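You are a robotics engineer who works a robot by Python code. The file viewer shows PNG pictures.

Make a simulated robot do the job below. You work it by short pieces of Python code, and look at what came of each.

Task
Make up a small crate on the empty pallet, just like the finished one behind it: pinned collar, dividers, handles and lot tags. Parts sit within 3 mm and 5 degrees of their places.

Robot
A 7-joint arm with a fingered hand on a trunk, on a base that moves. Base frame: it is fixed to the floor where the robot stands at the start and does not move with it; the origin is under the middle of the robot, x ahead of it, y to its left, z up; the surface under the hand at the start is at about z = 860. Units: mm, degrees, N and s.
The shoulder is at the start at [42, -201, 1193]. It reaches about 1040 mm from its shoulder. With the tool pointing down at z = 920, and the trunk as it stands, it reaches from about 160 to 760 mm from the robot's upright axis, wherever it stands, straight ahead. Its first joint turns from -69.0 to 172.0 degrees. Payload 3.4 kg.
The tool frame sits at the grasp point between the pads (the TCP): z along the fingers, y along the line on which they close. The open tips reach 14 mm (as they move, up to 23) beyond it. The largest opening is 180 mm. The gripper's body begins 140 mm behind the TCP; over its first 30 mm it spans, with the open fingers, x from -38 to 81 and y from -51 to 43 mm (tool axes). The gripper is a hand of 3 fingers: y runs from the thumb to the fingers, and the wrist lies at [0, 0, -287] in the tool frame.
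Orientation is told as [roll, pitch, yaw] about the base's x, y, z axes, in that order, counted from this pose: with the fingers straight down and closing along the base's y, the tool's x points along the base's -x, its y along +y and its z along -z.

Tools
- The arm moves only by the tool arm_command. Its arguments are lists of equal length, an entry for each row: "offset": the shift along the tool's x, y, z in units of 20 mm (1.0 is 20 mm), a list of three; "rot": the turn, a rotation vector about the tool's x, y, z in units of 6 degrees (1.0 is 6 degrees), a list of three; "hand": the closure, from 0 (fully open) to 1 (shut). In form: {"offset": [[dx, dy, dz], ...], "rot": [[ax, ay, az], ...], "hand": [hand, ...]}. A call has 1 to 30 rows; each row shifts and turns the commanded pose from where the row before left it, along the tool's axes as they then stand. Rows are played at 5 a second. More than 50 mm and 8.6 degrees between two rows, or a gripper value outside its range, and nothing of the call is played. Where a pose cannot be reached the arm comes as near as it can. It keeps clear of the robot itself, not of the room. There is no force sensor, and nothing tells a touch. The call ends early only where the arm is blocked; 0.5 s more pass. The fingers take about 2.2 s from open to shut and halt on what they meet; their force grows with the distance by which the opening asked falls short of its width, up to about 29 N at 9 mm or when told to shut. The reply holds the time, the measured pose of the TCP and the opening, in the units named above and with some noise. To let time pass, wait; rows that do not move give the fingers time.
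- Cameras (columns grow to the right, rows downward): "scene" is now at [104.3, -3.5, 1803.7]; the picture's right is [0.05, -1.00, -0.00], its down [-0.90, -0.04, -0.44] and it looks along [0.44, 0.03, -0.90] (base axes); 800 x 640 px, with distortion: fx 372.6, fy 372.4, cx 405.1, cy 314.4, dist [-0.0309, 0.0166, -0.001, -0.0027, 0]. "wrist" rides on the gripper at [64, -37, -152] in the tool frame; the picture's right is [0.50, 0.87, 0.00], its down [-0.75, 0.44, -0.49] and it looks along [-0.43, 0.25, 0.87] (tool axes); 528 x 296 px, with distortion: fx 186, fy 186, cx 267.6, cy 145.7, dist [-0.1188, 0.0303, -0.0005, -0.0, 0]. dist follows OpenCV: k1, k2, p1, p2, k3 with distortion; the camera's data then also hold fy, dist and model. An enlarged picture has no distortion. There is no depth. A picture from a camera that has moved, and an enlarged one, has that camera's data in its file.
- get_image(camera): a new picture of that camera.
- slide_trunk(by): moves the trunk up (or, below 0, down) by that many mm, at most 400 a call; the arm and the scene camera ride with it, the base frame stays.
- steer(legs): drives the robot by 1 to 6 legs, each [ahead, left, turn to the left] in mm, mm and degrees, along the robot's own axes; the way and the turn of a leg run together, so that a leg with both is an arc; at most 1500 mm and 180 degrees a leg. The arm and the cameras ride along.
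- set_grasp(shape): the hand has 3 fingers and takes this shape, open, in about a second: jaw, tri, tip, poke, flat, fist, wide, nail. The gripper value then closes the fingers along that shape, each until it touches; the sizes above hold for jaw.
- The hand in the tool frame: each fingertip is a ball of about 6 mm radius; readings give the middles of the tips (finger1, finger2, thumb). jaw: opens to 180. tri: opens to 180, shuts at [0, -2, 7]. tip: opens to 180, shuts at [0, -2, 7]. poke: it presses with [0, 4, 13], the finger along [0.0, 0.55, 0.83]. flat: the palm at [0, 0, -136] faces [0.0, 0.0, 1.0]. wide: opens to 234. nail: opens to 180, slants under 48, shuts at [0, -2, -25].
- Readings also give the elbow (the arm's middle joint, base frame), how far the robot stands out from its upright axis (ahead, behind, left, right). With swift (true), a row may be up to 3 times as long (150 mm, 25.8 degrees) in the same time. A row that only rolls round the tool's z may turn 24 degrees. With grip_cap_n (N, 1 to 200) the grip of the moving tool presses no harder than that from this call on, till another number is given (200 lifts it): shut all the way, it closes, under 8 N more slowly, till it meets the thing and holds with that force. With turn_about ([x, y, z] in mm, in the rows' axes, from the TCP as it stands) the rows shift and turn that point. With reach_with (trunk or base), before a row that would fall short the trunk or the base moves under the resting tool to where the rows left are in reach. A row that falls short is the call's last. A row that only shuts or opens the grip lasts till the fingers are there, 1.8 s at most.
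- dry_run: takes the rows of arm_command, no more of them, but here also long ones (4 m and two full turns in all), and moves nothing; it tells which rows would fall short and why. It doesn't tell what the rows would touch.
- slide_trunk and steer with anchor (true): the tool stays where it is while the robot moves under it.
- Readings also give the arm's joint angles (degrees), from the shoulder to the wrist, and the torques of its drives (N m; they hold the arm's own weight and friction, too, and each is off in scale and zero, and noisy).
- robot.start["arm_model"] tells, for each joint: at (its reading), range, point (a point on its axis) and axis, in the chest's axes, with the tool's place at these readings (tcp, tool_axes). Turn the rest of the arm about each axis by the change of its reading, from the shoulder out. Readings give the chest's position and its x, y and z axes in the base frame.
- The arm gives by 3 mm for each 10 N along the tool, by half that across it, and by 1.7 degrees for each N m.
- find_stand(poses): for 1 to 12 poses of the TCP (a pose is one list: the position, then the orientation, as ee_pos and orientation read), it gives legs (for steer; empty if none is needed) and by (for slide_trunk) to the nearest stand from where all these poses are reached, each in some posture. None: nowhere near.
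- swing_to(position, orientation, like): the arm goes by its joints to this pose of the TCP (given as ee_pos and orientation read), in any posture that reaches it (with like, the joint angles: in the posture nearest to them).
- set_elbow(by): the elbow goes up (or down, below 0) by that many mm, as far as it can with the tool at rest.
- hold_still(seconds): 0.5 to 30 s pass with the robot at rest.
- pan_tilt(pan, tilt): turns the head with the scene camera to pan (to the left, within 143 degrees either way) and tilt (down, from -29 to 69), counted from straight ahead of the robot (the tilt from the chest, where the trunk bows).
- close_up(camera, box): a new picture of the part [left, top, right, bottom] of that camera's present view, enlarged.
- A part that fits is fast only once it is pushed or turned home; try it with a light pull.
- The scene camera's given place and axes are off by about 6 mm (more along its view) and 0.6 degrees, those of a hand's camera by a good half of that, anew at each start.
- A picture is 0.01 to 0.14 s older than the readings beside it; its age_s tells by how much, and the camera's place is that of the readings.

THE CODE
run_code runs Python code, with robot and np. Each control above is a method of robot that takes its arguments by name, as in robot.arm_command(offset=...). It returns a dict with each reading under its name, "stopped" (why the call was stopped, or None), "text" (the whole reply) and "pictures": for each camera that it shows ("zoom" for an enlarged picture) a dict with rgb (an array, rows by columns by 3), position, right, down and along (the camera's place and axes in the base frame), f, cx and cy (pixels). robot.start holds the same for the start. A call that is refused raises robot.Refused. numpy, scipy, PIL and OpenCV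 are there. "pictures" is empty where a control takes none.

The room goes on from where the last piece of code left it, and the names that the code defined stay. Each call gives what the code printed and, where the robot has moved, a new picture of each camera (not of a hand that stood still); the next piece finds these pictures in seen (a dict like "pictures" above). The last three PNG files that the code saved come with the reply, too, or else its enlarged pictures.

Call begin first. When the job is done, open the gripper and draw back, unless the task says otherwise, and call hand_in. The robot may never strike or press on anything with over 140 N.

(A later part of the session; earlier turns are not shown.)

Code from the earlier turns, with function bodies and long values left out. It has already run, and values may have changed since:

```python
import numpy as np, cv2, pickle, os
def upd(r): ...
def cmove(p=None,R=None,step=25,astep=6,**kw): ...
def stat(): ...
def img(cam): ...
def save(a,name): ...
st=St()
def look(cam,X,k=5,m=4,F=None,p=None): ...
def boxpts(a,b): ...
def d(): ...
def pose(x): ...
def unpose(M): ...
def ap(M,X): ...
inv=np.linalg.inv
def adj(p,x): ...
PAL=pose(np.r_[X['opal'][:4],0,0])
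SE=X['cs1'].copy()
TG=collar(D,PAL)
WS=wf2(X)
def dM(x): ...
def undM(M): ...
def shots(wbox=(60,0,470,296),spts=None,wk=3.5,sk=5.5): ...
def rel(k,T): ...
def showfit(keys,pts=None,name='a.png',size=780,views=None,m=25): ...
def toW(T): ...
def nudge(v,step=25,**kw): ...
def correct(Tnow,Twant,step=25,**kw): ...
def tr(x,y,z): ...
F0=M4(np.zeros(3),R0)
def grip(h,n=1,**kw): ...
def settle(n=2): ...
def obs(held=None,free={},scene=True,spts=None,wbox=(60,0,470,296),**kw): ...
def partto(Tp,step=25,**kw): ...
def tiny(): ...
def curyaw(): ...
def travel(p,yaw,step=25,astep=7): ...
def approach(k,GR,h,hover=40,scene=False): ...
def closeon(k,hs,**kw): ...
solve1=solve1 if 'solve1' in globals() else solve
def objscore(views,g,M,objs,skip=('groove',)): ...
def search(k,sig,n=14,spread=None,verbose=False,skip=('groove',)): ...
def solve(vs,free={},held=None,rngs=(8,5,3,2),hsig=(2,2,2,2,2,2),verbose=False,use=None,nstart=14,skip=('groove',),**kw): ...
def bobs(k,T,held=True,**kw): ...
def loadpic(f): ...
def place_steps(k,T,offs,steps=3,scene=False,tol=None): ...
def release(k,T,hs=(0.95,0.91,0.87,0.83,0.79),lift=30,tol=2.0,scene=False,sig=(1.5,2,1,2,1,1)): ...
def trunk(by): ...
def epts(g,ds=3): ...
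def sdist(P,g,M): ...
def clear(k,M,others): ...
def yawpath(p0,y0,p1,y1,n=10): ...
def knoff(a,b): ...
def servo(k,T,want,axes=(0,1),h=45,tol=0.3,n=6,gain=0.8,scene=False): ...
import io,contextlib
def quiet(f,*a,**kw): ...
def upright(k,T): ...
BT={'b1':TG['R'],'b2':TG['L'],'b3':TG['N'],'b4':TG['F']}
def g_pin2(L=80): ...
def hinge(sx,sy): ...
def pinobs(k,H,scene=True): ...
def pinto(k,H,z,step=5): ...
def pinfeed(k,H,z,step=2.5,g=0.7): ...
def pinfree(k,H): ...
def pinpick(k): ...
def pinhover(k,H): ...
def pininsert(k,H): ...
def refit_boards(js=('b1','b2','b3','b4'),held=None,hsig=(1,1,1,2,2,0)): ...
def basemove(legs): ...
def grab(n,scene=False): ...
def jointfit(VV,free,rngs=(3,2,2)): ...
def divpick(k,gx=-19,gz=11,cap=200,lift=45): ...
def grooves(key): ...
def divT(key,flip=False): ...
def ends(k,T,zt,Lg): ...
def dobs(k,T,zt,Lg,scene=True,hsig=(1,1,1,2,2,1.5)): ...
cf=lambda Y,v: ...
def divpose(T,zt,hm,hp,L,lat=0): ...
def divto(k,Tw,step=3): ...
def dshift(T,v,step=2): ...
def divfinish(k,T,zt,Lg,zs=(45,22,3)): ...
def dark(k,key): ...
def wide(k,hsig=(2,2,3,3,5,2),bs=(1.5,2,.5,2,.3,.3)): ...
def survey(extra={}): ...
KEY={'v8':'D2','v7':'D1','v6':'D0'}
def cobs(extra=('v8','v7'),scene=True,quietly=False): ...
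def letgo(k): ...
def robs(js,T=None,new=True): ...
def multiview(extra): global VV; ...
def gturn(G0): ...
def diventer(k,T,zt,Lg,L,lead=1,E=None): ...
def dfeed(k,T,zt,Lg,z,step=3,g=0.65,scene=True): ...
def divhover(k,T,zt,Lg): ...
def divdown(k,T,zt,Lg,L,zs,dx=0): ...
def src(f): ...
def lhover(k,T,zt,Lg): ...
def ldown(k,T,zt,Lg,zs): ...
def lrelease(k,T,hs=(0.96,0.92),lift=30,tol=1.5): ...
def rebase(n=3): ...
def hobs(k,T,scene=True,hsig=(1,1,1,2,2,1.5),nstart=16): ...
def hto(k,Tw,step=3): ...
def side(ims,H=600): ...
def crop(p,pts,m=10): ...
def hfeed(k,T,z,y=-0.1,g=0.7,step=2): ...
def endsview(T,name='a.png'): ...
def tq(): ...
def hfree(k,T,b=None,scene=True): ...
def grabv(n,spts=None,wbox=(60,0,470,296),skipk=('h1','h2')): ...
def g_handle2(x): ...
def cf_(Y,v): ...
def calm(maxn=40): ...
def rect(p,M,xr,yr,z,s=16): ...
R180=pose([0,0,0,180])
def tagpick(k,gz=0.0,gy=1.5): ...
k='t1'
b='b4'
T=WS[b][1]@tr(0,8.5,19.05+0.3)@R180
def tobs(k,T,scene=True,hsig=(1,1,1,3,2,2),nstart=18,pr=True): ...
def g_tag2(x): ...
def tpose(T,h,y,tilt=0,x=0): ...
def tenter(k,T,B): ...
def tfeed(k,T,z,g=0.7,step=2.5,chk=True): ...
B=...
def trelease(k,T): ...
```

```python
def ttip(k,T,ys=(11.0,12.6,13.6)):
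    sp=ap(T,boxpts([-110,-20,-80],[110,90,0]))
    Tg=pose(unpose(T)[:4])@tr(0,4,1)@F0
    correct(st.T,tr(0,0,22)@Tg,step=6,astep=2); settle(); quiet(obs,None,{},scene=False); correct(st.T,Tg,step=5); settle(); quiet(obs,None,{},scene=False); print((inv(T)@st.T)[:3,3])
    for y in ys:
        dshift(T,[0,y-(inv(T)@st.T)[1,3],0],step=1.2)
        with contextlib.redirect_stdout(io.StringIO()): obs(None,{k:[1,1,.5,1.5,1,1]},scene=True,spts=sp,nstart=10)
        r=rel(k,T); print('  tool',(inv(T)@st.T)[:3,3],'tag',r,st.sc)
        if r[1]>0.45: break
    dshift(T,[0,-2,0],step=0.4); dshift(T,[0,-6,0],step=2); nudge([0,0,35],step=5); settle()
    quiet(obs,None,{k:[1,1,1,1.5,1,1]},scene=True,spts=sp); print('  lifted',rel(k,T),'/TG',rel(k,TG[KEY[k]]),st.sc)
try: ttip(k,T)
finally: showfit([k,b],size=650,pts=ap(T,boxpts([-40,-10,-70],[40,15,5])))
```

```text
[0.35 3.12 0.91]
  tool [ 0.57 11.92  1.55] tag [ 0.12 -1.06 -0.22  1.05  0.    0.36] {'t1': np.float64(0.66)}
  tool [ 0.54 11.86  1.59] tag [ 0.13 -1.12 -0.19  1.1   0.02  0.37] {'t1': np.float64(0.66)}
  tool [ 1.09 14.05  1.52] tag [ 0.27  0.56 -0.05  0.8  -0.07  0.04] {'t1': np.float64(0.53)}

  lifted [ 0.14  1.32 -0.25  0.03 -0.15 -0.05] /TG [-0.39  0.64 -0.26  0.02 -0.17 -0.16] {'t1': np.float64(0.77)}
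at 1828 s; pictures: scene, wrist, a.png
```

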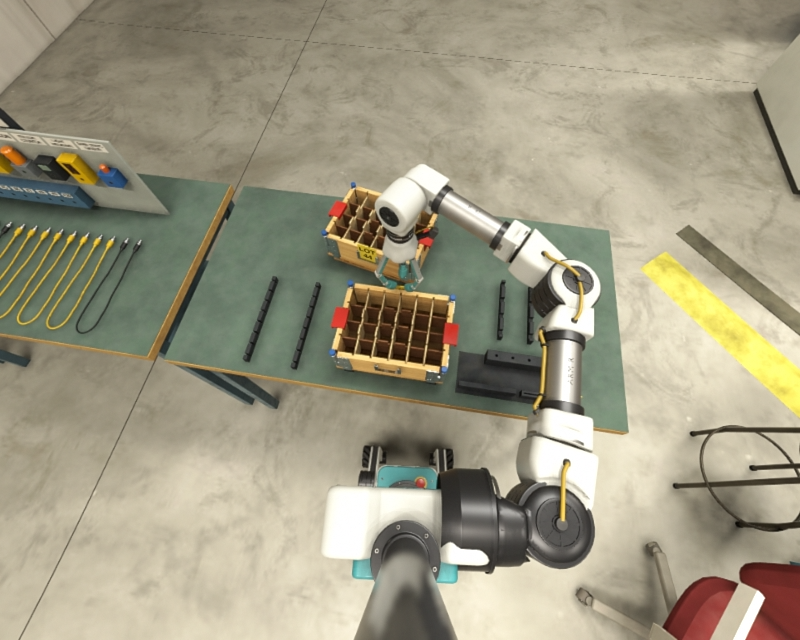

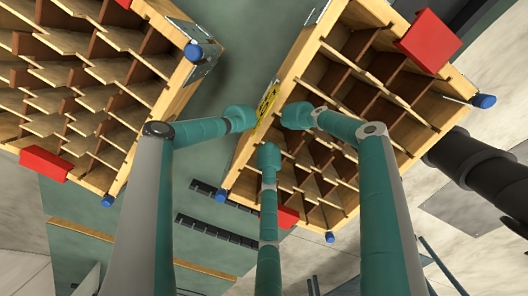

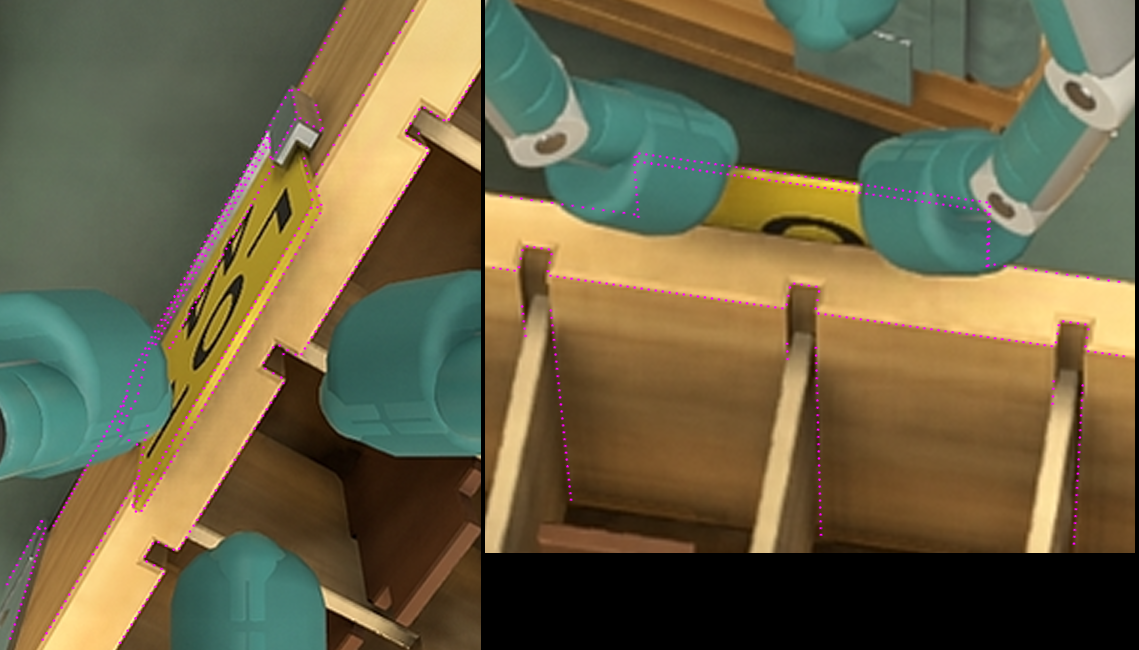

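```python
tiny(); k='t2'
nudge([0,0,1085-st.cp[2]]); grip(0.87); travel([480,-220,1085],173.74); travel([345,-440,1060],263.74); travel([343,-468,990],263.74,step=12); stat(); print(st.r["joints allow a turn about the tool's z of"])
try: tagpick(k,gz=1.0)
finally: showfit([k],m=60,size=700)
```

```text
pos [ 344.6 -469.7  990.7] ori [0.1, -0.1, -95.9] meas-cmd [ 1.6 -1.7  0.7] w 22.7 J [81.7, 99.5, -82.3, 122.1, -90.0, 88.0, -150.9] T [8.14, 3.14, 12.42, -0.53, 0.78, -0.15, -0.07]
[320.0, -20.0]
rebased [ 1.34 -0.11  0.56]

hover [ -0.87   1.37 -25.68  -0.11  -0.08  -0.35] 0.27158406828020637 0.7108059628936625

at [-0.22 -0.1  -0.14 -0.02 -0.01  0.23]
closed 0.2 [[3.8, 4.2, 6.8], [-3.2, 4.2, 6.1], [0.2, -3.6, 6.3]]
fit med 0.25 inl 0.89 true-cmd [-0.13 -1.25  0.14 -0.21 -0.05  0.11] {'t2': ' w:n59/inl0.97 s:n45/inl0.91'}
  score {'t2': np.float64(0.62)}
  G [ 0.18  0.38  0.48  2.22  0.1  -1.3 ]
[[3.8, 4.2, 6.8], [-3.2, 4.2, 6.1], [0.2, -3.6, 6.3]]
at 1852 s; pictures: scene, wrist, a.png
```

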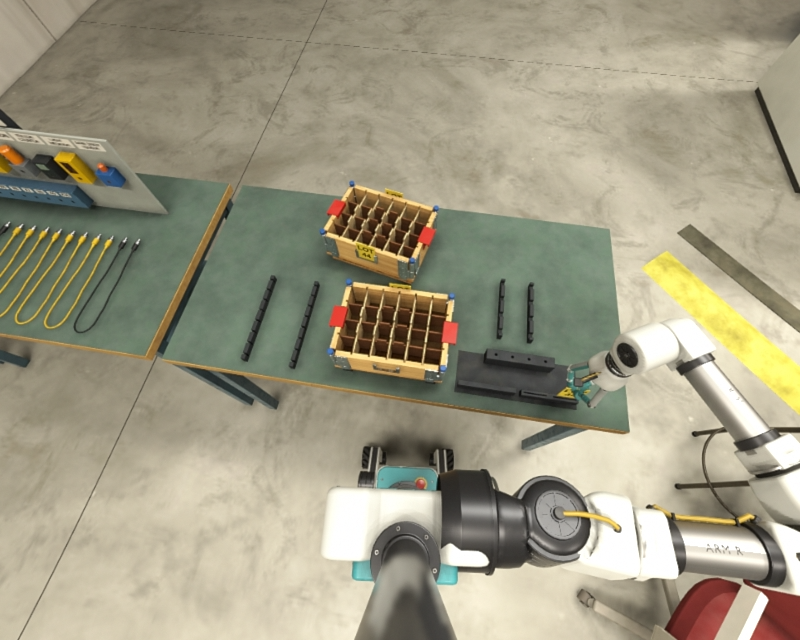

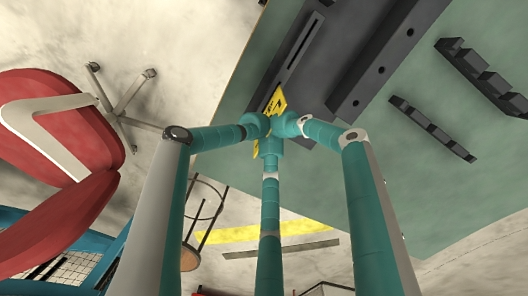

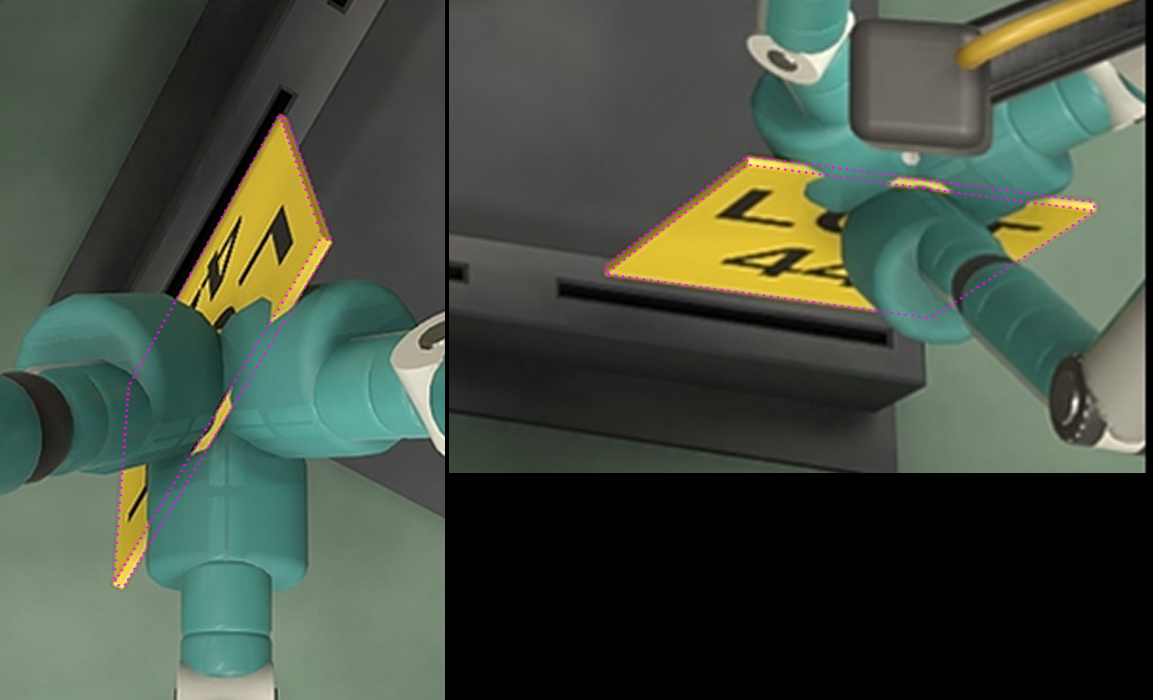

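```python
tiny(); b='b3'; T=WS[b][1]@tr(0,8.5,19.05+0.3)@R180
nudge([0,0,1110-st.cp[2]],step=15); travel([375,18,1110],263.74,step=18)
partto(tpose(T,34,-4,1.0),step=6,astep=2); settle(); rebase()
with contextlib.redirect_stdout(io.StringIO()):
    obs(k,{'b3':[.6,.6,.2,.3,.05,.3],'b4':[.6,.6,.2,.3,.05,.3]},spts=ap(PAL,boxpts([-125,-160,0],[115,160,170])),hsig=(1.5,1.5,1.5,4,3,3))
print(rel('b3',BT['b3']),rel('b4',BT['b4']),st.sc,st.info['med'])
T=WS[b][1]@tr(0,8.5,19.05+0.3)@R180
r,B=tobs(k,T); stat(); showfit([k,b],size=750,pts=ap(T,boxpts([-50,-15,-70],[50,25,70])))
```

```text
rebased [-2.13 -0.69 -1.63]
[ 0.1  -0.53 -0.36  0.09 -0.02 -0.04] [ 0.55  0.75 -0.34  0.15  0.02 -0.15] {'b3': np.float64(0.78), 'b4': np.float64(0.63), 't2': np.float64(0.68)} 0.2107645351859128
  top [ 0.29 -7.25 67.33  0.28 -0.07  1.29] | bottom x 0.37 y -7.58/-6.23 h/holder 34.2 | G [ 0.6  0.4 -0.6  2.7  0.  -2.1] sc 0.71 m0.23
pos [ 376.    17.3 1080.7] ori [3.0, -0.1, -97.2] meas-cmd [0.03 0.   0.  ] w 0.4 J [96.9, 16.7, -83.7, 112.4, -84.6, 96.1, -76.6] T [25.55, 0.39, 13.35, -1.19, 0.83, -0.15, -0.03]
at 1866 s; pictures: scene, wrist, a.png
```

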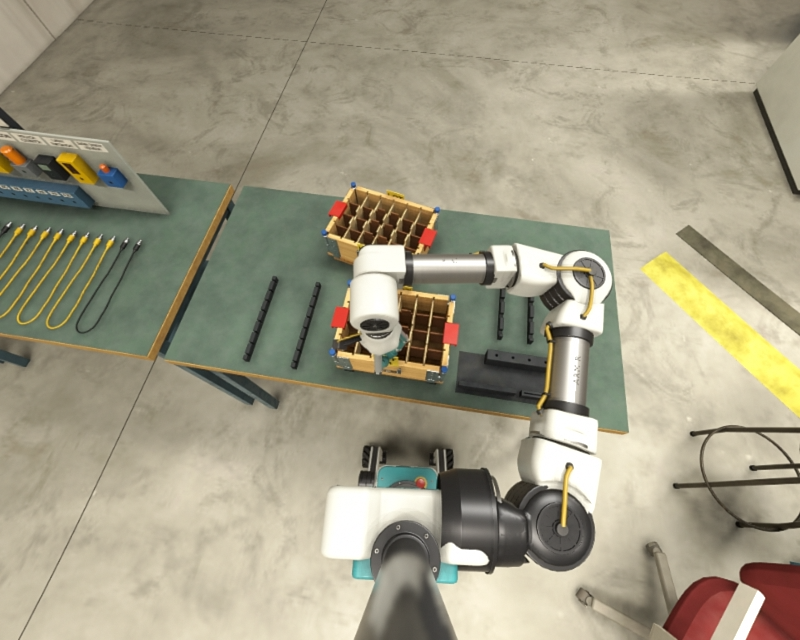

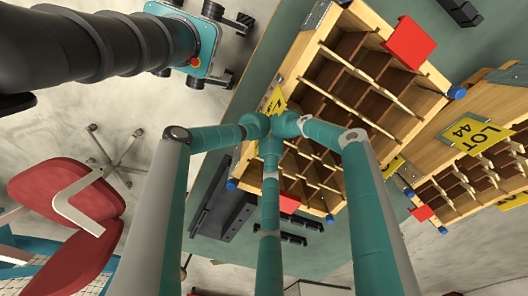

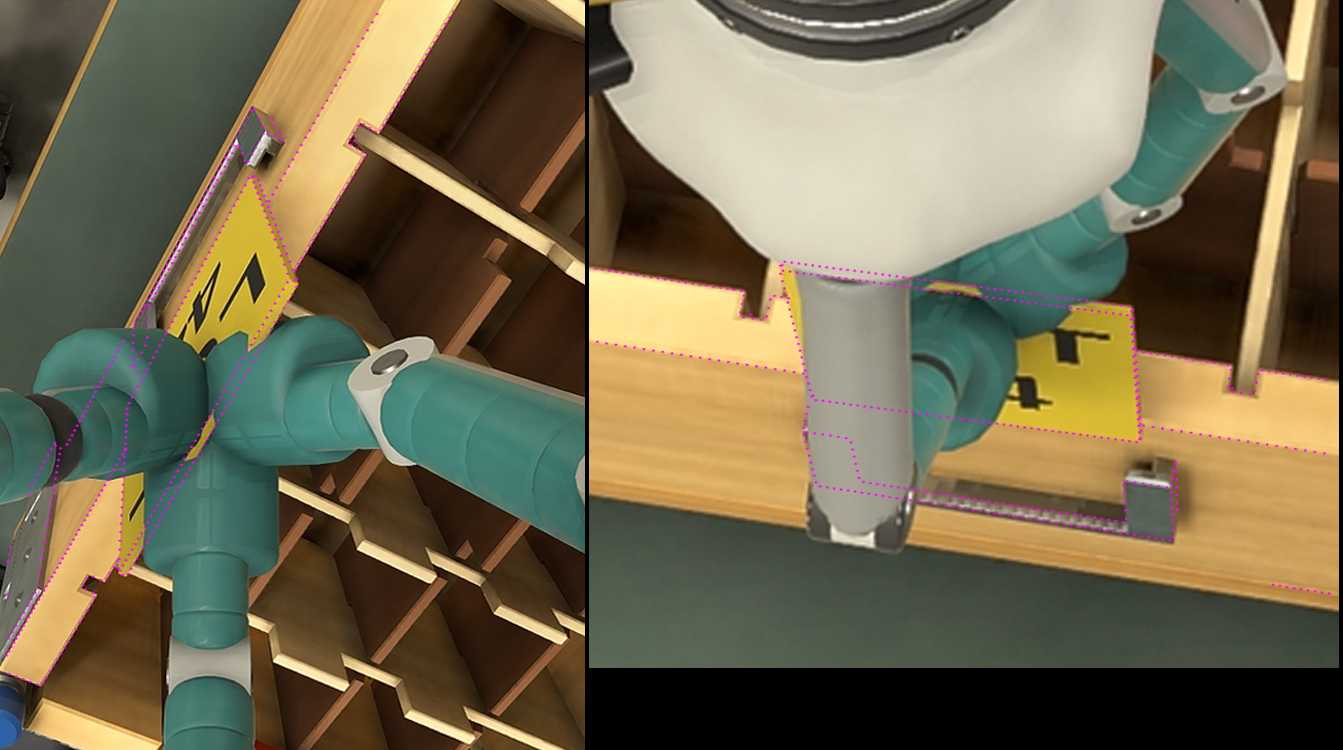

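```python
try:
    hto(k,tpose(T,22,-2.5,1.0)); r,B=tobs(k,T); assert B[:,1].max()<0 and st.sc[k]>0.55
    hto(k,tpose(T,7,-1.2,1.0)); r,B=tobs(k,T)
    hto(k,tpose(T,3.5,0.3,1.0),step=1.5); r,B=tobs(k,T)
    r,B=tenter(k,T,B)
finally: showfit([k,b],size=750,pts=ap(T,boxpts([-40,-10,-50],[40,15,30])))
```

```text
top [ 0.5  -2.73 54.8   1.12 -0.34 -0.15] | bottom x 0.92 y -1.28/-1.44 h/holder 21.7 | G [ 0.6  0.4 -0.7  2.8 -0.  -2.2] sc 0.63 m0.23
  top [-0.33 -2.51 39.7   0.9   0.21 -0.14] | bottom x -0.59 y -1.34/-1.48 h/holder 6.6 | G [ 0.5  0.5 -0.6  2.8 -0.  -2.2] sc 0.65 m0.24
  top [ 1.08 -0.88 36.53  0.87  0.33 -0.12] | bottom x 0.68 y 0.25/0.12 h/holder 3.4 | G [ 0.6  0.5 -0.7  2.8  0.1 -2.2] sc 0.65 m0.24
  top [ 0.25 -0.93 35.61  0.88  0.24 -0.13] | bottom x -0.03 y 0.22/0.08 h/holder 2.5 | G [ 0.5  0.5 -0.6  2.8  0.  -2.2] sc 0.66 m0.24
  top [-0.25 -0.73 29.44  0.81  0.27 -0.  ] | bottom x -0.58 y 0.26/0.25 h/holder -3.7 | G [ 0.6  0.4 -0.8  2.9  0.  -2.3] sc 0.64 m0.24
  turn [-0.1  -0.07  0.2  -0.08  0.03  0.13]
at 1876 s; pictures: scene, wrist, a.png
```

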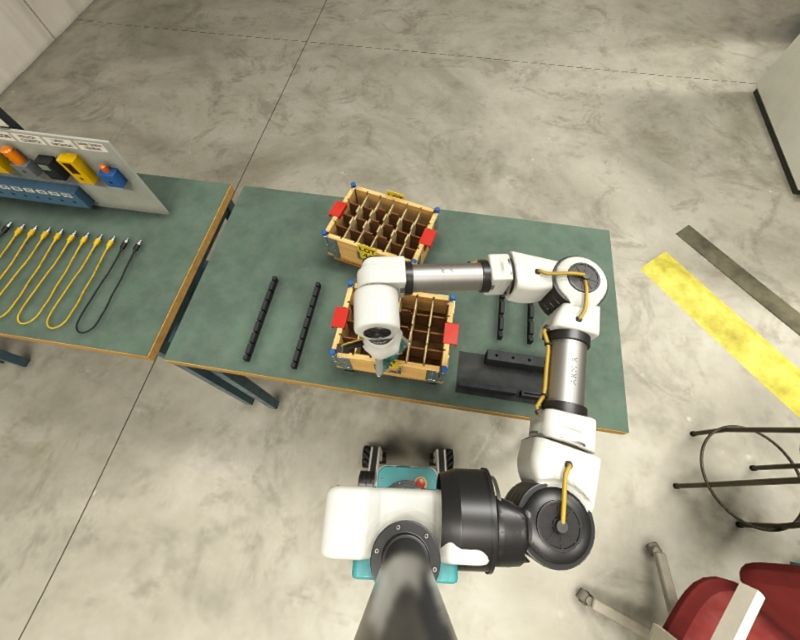

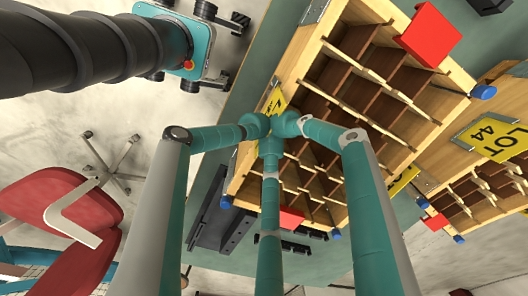

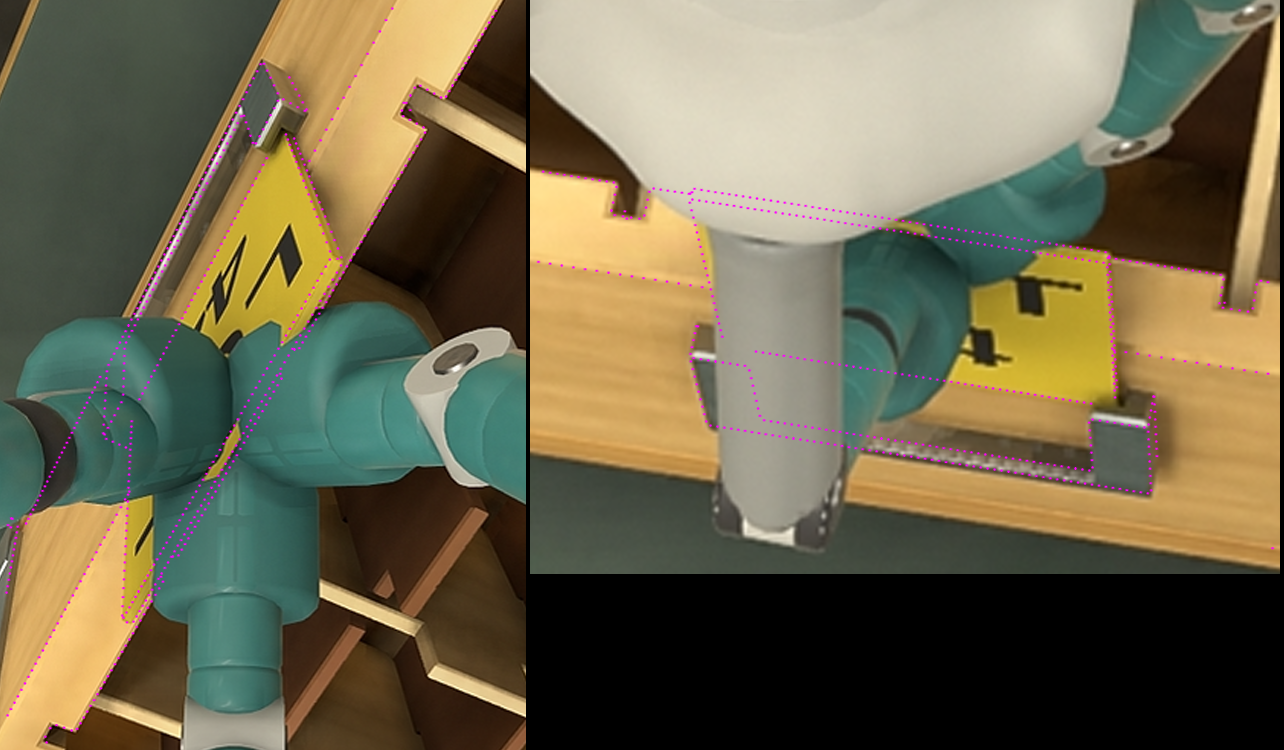

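```python
try:
    for z_ in (17,6,2): r=tfeed(k,T,z_)
    for i in range(2):
        dshift(T,[0,0,-2],step=1); r,B=tobs(k,T); print(tq(),d()[:3])
    assert abs(r[2])<1.2
    trelease(k,T)
finally: showfit([k,b],size=750,pts=ap(T,boxpts([-40,-10,-70],[40,15,5])))
```

```text
top [-0.31  1.05 16.52 -0.46 -0.37  0.16] | bottom x 0.14 y 0.40/0.57 h/holder -16.6 | G [ 0.7  0.5 -0.8  3.6 -0.1 -2.5] sc 0.67 m0.25
  top [-0.19  0.4   5.67  0.2  -0.17  0.12] | bottom x 0.01 y 0.58/0.71 h/holder -27.5 | G [ 0.6  0.6 -0.7  3.4 -0.  -2.4] sc 0.63 m0.24
  top [ 0.16 -0.39  2.67  0.16 -0.37  0.09] | bottom x 0.61 y -0.25/-0.16 h/holder -30.5 | G [ 0.6  0.6 -0.6  3.4 -0.3 -2.4] sc 0.65 m0.25
  top [ 0.3  -0.4   0.12  0.18 -0.44  0.09] | bottom x 0.84 y -0.23/-0.14 h/holder -33.0 | G [ 0.6  0.6 -0.6  3.4 -0.3 -2.4] sc 0.64 m0.25
[25.89  0.53 13.32 -0.72] [ 1.62 -0.43 -0.91]
  top [ 0.02 -1.1  -0.24  0.61 -0.18  0.1 ] | bottom x 0.25 y -0.41/-0.31 h/holder -33.4 | G [ 0.6  0.6 -0.9  3.  -0.1 -2.4] sc 0.64 m0.25
[24.78  0.15 12.25 -0.66] [ 0.72 -1.13  0.59]

  opened [[16.4, 8.7, 6.2], [-16.8, 10.1, 6.9], [0.1, -19.6, 7.1]] [ 0.25 -0.83 -0.35  1.36  0.2   0.12] {'t2': np.float64(0.54)}

  lifted [ 0.58 -2.42 -0.38  2.66  0.12  0.08] /TG [ 0.49 -1.86 -0.42  2.57  0.14  0.04] {'t2': np.float64(0.73)}
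Traceback (most recent call last):
  File "code175", line 6, in <module>
    trelease(k,T)
    ~~~~~~~~^^^^^
  File "code170", line 6, in trelease
    nudge([0,0,35],step=5); settle(); quiet(obs,None,{k:[1,1,1,1.5,1,1]},scene=True,spts=sp); print('  lifted',rel(k,T),'/TG',rel(k,TG[KEY[k]]),st.sc); assert np.abs(rel(k,T)[:3]).max()<2.2 and st.sc[k]>0.5
                                                                                                                                                               ^^^^^^^^^^^^^^^^^^^^^^^^^^^^^^^^^^^^^^^^^^^^^^^
AssertionError
at 1892 s; pictures: scene, wrist, a.png
```

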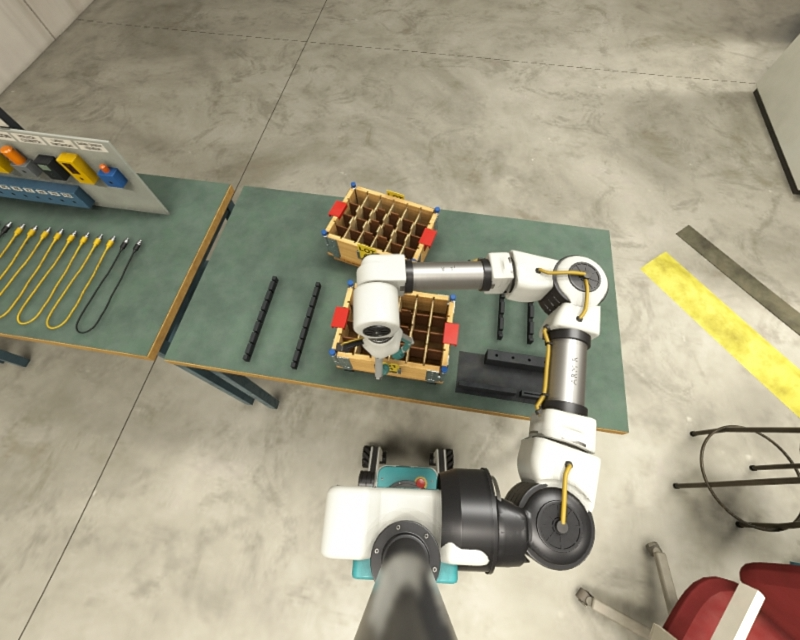

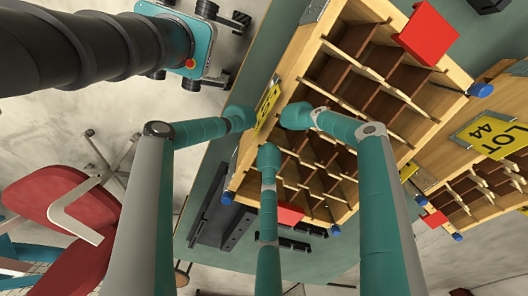

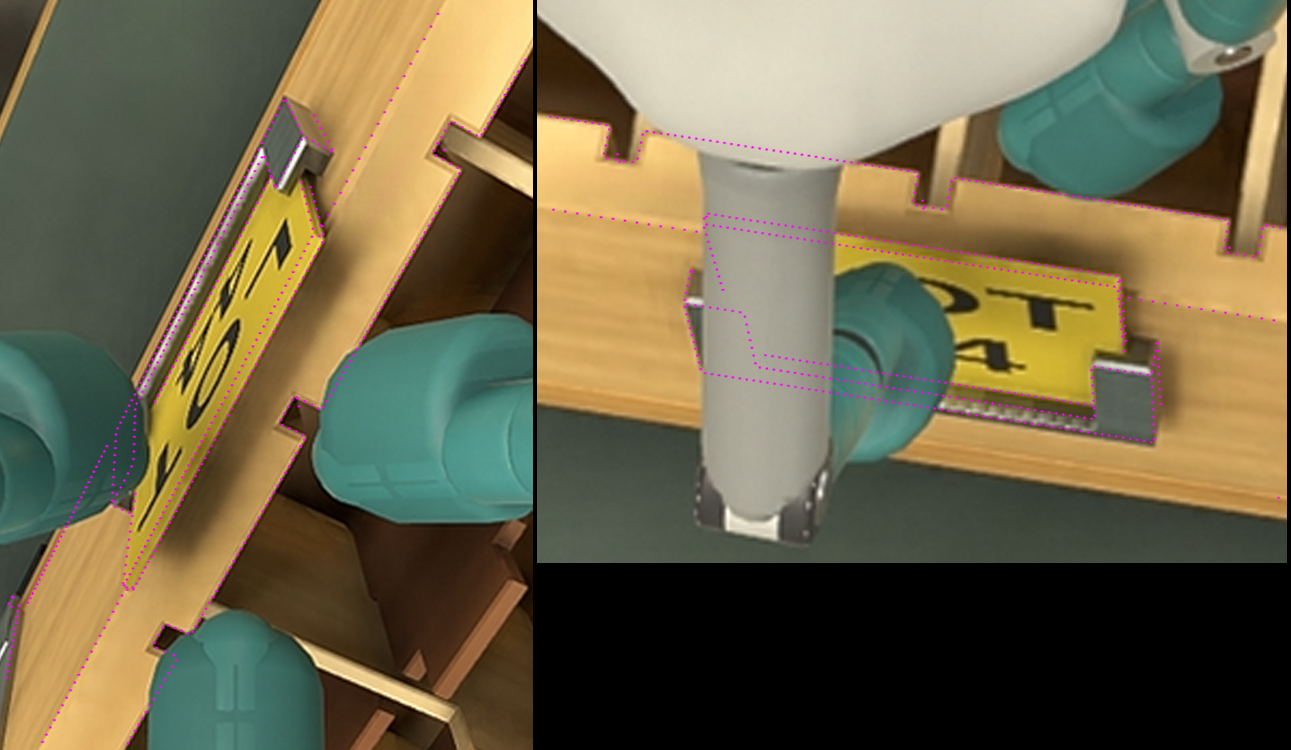

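```python
try: ttip(k,T,ys=(11.0,12.6,13.4,13.8))
finally: showfit([k,b],size=650,pts=ap(T,boxpts([-40,-10,-70],[40,15,5])))
```

```text
[0.27 3.59 1.12]
  tool [-0.3  11.78  2.07] tag [ 0.89 -0.79 -0.3   1.34  0.06  0.1 ] {'t2': np.float64(0.59)}
  tool [-0.3  11.74  2.03] tag [ 0.6   0.76 -0.26  0.06  0.01  0.03] {'t2': np.float64(0.78)}

  lifted [ 0.58  0.74 -0.16  0.08  0.2  -0.01] /TG [ 0.49  1.29 -0.21 -0.01  0.22 -0.05] {'t2': np.float64(0.75)}
at 1907 s; pictures: scene, wrist, a.png
```

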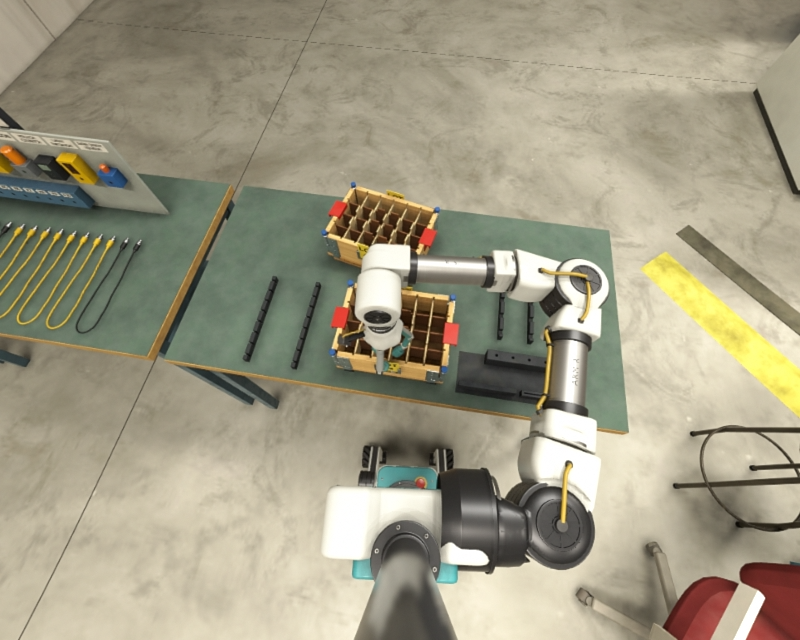

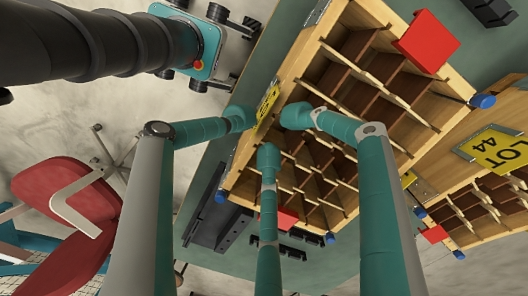

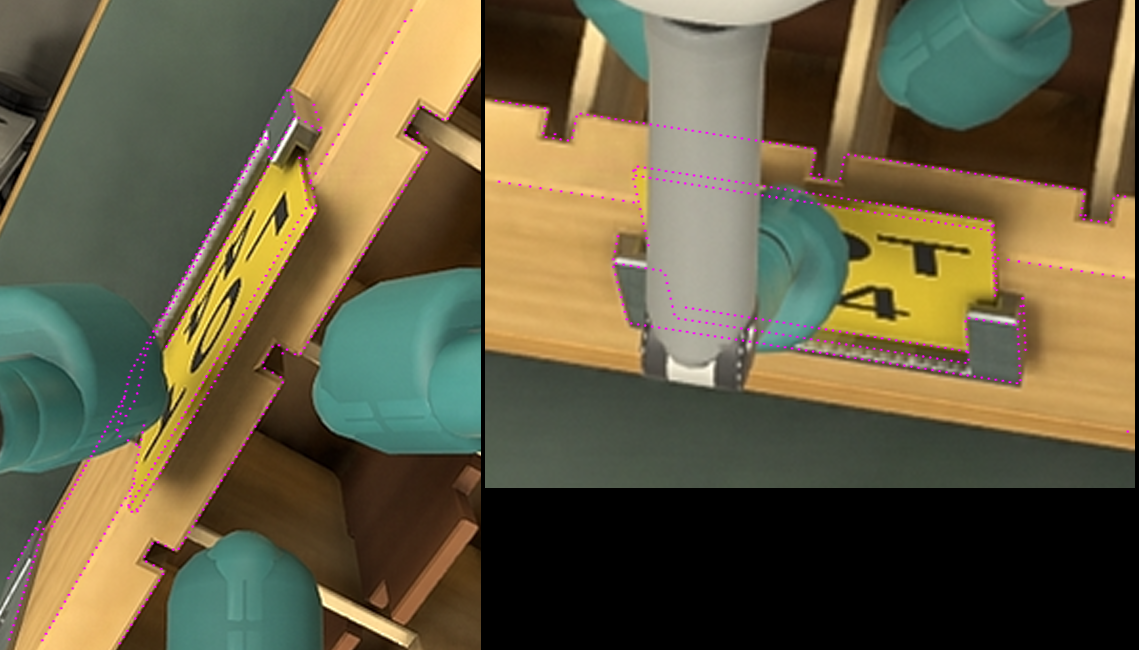

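```python
tiny(); VV={}
def grabm(n,scene=False):
    settle(3); vs=shots((60,0,470,296),boxpts([360,-190,900],[990,260,1020]) if scene else None,wk=4,sk=5); st.raw=vs
    with contextlib.redirect_stdout(io.StringIO()): solve1(vs,rngs=(6,4,3,2))
    for v in vs: VV[v+n]=st.vs[v]
nudge([0,0,1085-st.cp[2]]); grip(0.1,4)
travel([420,60,1085],263.74); grabm('1')
travel([590,20,1085],173.74); grabm('2')
travel([560,-70,1085],83.74); grabm('3')
travel([450,-10,1085],20); grabm('4')
travel([620,-60,1085],30); grabm('5')
travel([450,-380,1120],83.74); grabm('0',True)
parts=['v1','v2','v3','v4','v5','v6','v7','v8','h1','h2','t1','t2']
fr={j:[.6,.6,.2,.3,.05,.3] for j in BT}; fr.update({'pin%d'%i:[1,1,1,1,1,0] for i in range(1,5)}); fr['pal']=[1,1,.05,.02,.02,.3]; fr.update({j:[1,1,1,1,.5,.5] for j in parts})
fr.update({j:[.3,.3,1,.1,.1,.1] for j in('mTN','mTF','mHL','mHR')})
Y,info=jointfit(VV,fr,rngs=(4,3,2,2)); print('pal',undM(inv(PAL)@WS['pal'][1]))
for j in BT: print(j,rel(j,BT[j]))
for j in parts: print(j,KEY[j],rel(j,TG[KEY[j]]))
for i in range(1,5): print('pin',unpose(inv(PAL)@WS['pin%d'%i][1])[[0,1,2,4,5]])
for j in('mTN','mTF','mHL','mHR'): print(j,undM(inv(WS['mod'][1])@WS[j][1])[:3])
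p=look('scene',boxpts([360,-190,890],[990,260,1020]),k=4.5,p=adj(img('scene'),SE)); save(p['rgb'],'a.png'); stat()
```

```text
joint 0.17223508129541323 0.9192407997681832
pal [ 0.01 -0.11 -0.02 -0.   -0.02  0.03]
b1 [ 0.48  0.87 -0.37 -0.05 -0.02 -0.02]
b2 [ 0.5  -0.43 -0.2   0.26  0.01 -0.17]
b3 [ 0.12 -0.45 -0.27  0.13 -0.03 -0.03]
b4 [ 0.52  0.63 -0.29  0.06  0.04 -0.11]
v1 V4 [-0.47  0.61 -0.27 -0.01  0.   -0.18]
v2 V3 [-0.55  0.51 -0.27 -0.08  0.01 -0.18]
v3 V2 [-0.26 -0.19 -0.3  -0.09  0.02 -0.18]
v4 V1 [-0.16 -0.27 -0.31 -0.09  0.03 -0.17]
v5 V0 [-0.21 -0.3  -0.35 -0.05  0.   -0.17]
v6 D0 [ 0.08 -0.05 -0.4  -0.   -0.04 -0.07]
v7 D1 [ 0.01 -0.17 -0.35 -0.05 -0.04 -0.1 ]
v8 D2 [-0.22 -0.24 -0.33 -0.07 -0.03 -0.1 ]
h1 HR [ 0.74  0.34 -0.46 -0.16 -0.11 -0.  ]
h2 HL [ 0.13 -0.81 -0.45 -0.01  0.02 -0.27]
t1 TF [-0.59  0.63 -0.4   0.53 -0.07 -0.16]
t2 TN [ 0.44  1.14 -0.42  0.24  0.12  0.02]
pin [ 103.75 -144.53  101.14   -0.09   -0.07]
pin [-104.1  -144.29  101.14   -0.06    0.12]
pin [104.6  143.93 101.35   0.12   0.06]
pin [-103.36  144.56  101.33    0.29   -0.  ]
mTN [-111.46   -0.    109.12]
mTF [111.53  -0.04 109.11]
mHL [ -0.21 143.1   90.87]
mHR [   0.4  -142.87   91.1 ]
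pos [ 452.6 -379.3 1121.6] ori [-0.1, 0.2, 83.8] meas-cmd [2.6 0.7 1.6] w 163.3 J [95.2, 73.6, -78.8, 109.3, -84.0, 104.2, 43.1] T [18.69, -1.23, 13.32, -1.36, 0.85, -0.13, -0.04]
at 1934 s; pictures: scene, wrist, a.png
```

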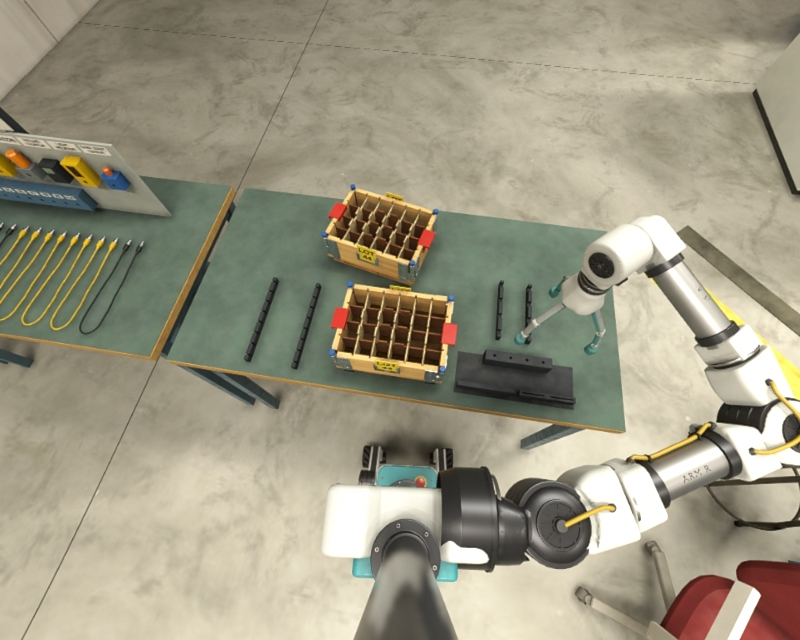

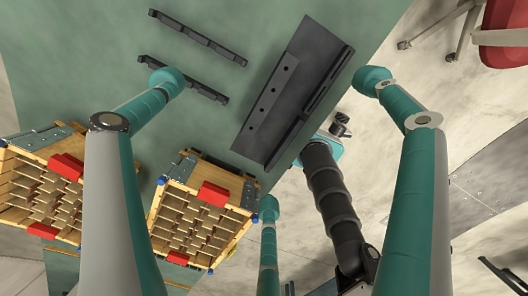

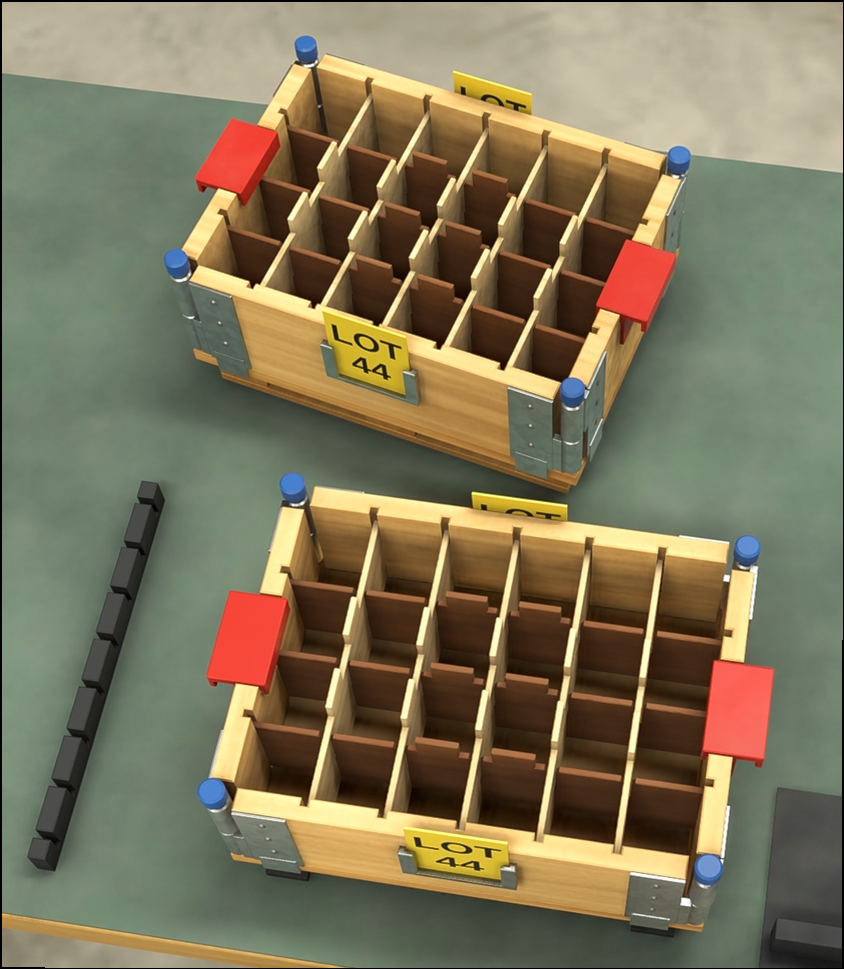

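```python
grip(0.0,3); cmove([400,-420,1160],None,step=15); upd(robot.hold_still(seconds=5)); stat()
p=look('scene',boxpts([360,-190,890],[990,260,1020]),k=4.5,p=adj(img('scene'),SE)); save(p['rgb'],'a.png')
```

```text
pos [ 403.4 -421.7 1160. ] ori [-0.1, 0.0, 83.8] meas-cmd [ 3.4 -1.7  0. ] w 179.9 J [98.1, 81.9, -74.9, 112.8, -80.4, 110.2, 39.1] T [14.89, -1.66, 12.27, -1.58, 0.81, -0.13, -0.02]
at 1942 s; pictures: scene, wrist, a.png
```

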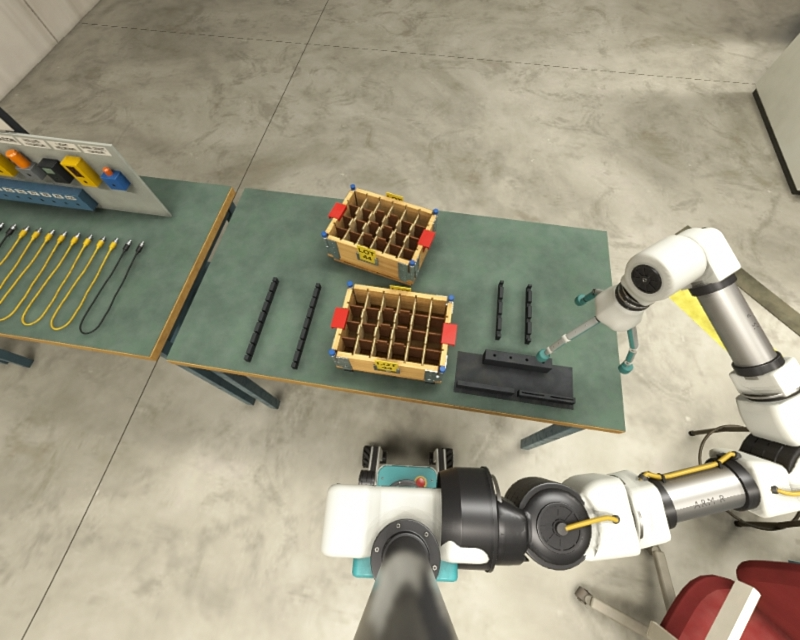

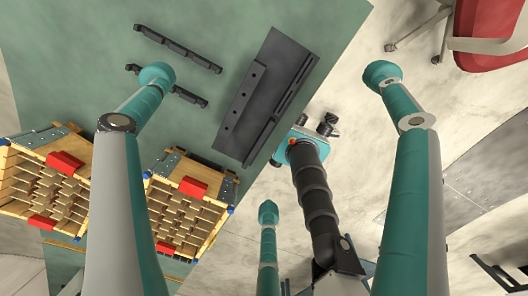

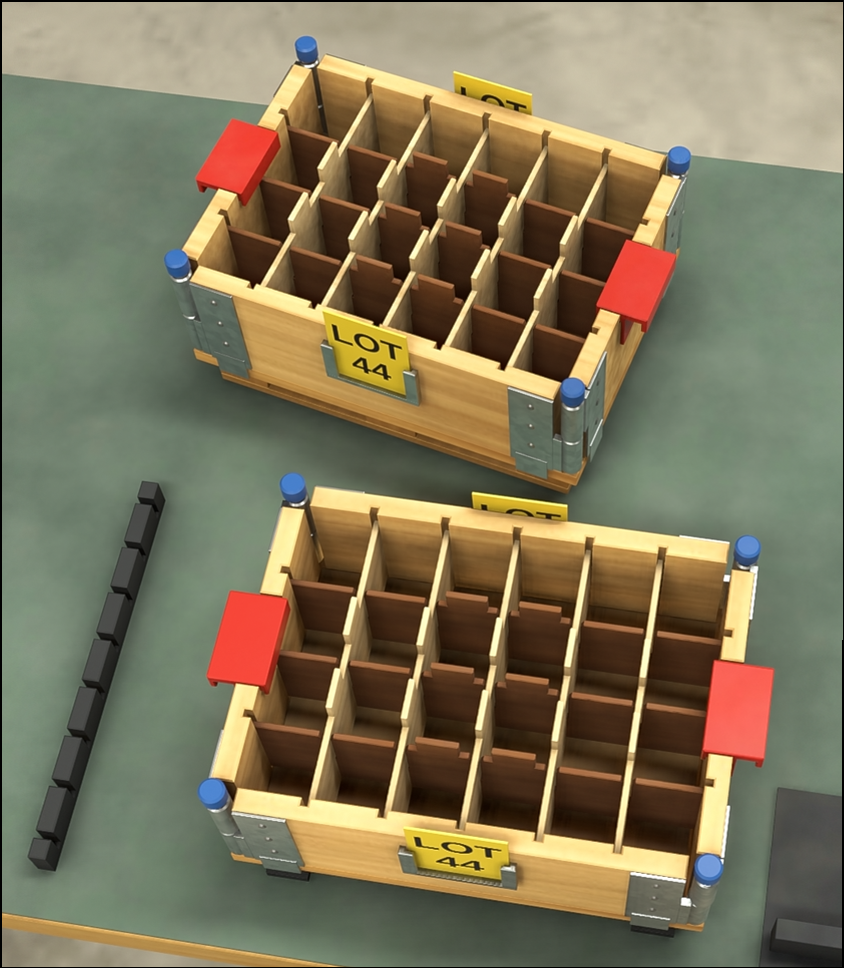

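Request:
hand_in()

```text
Handed in.
```

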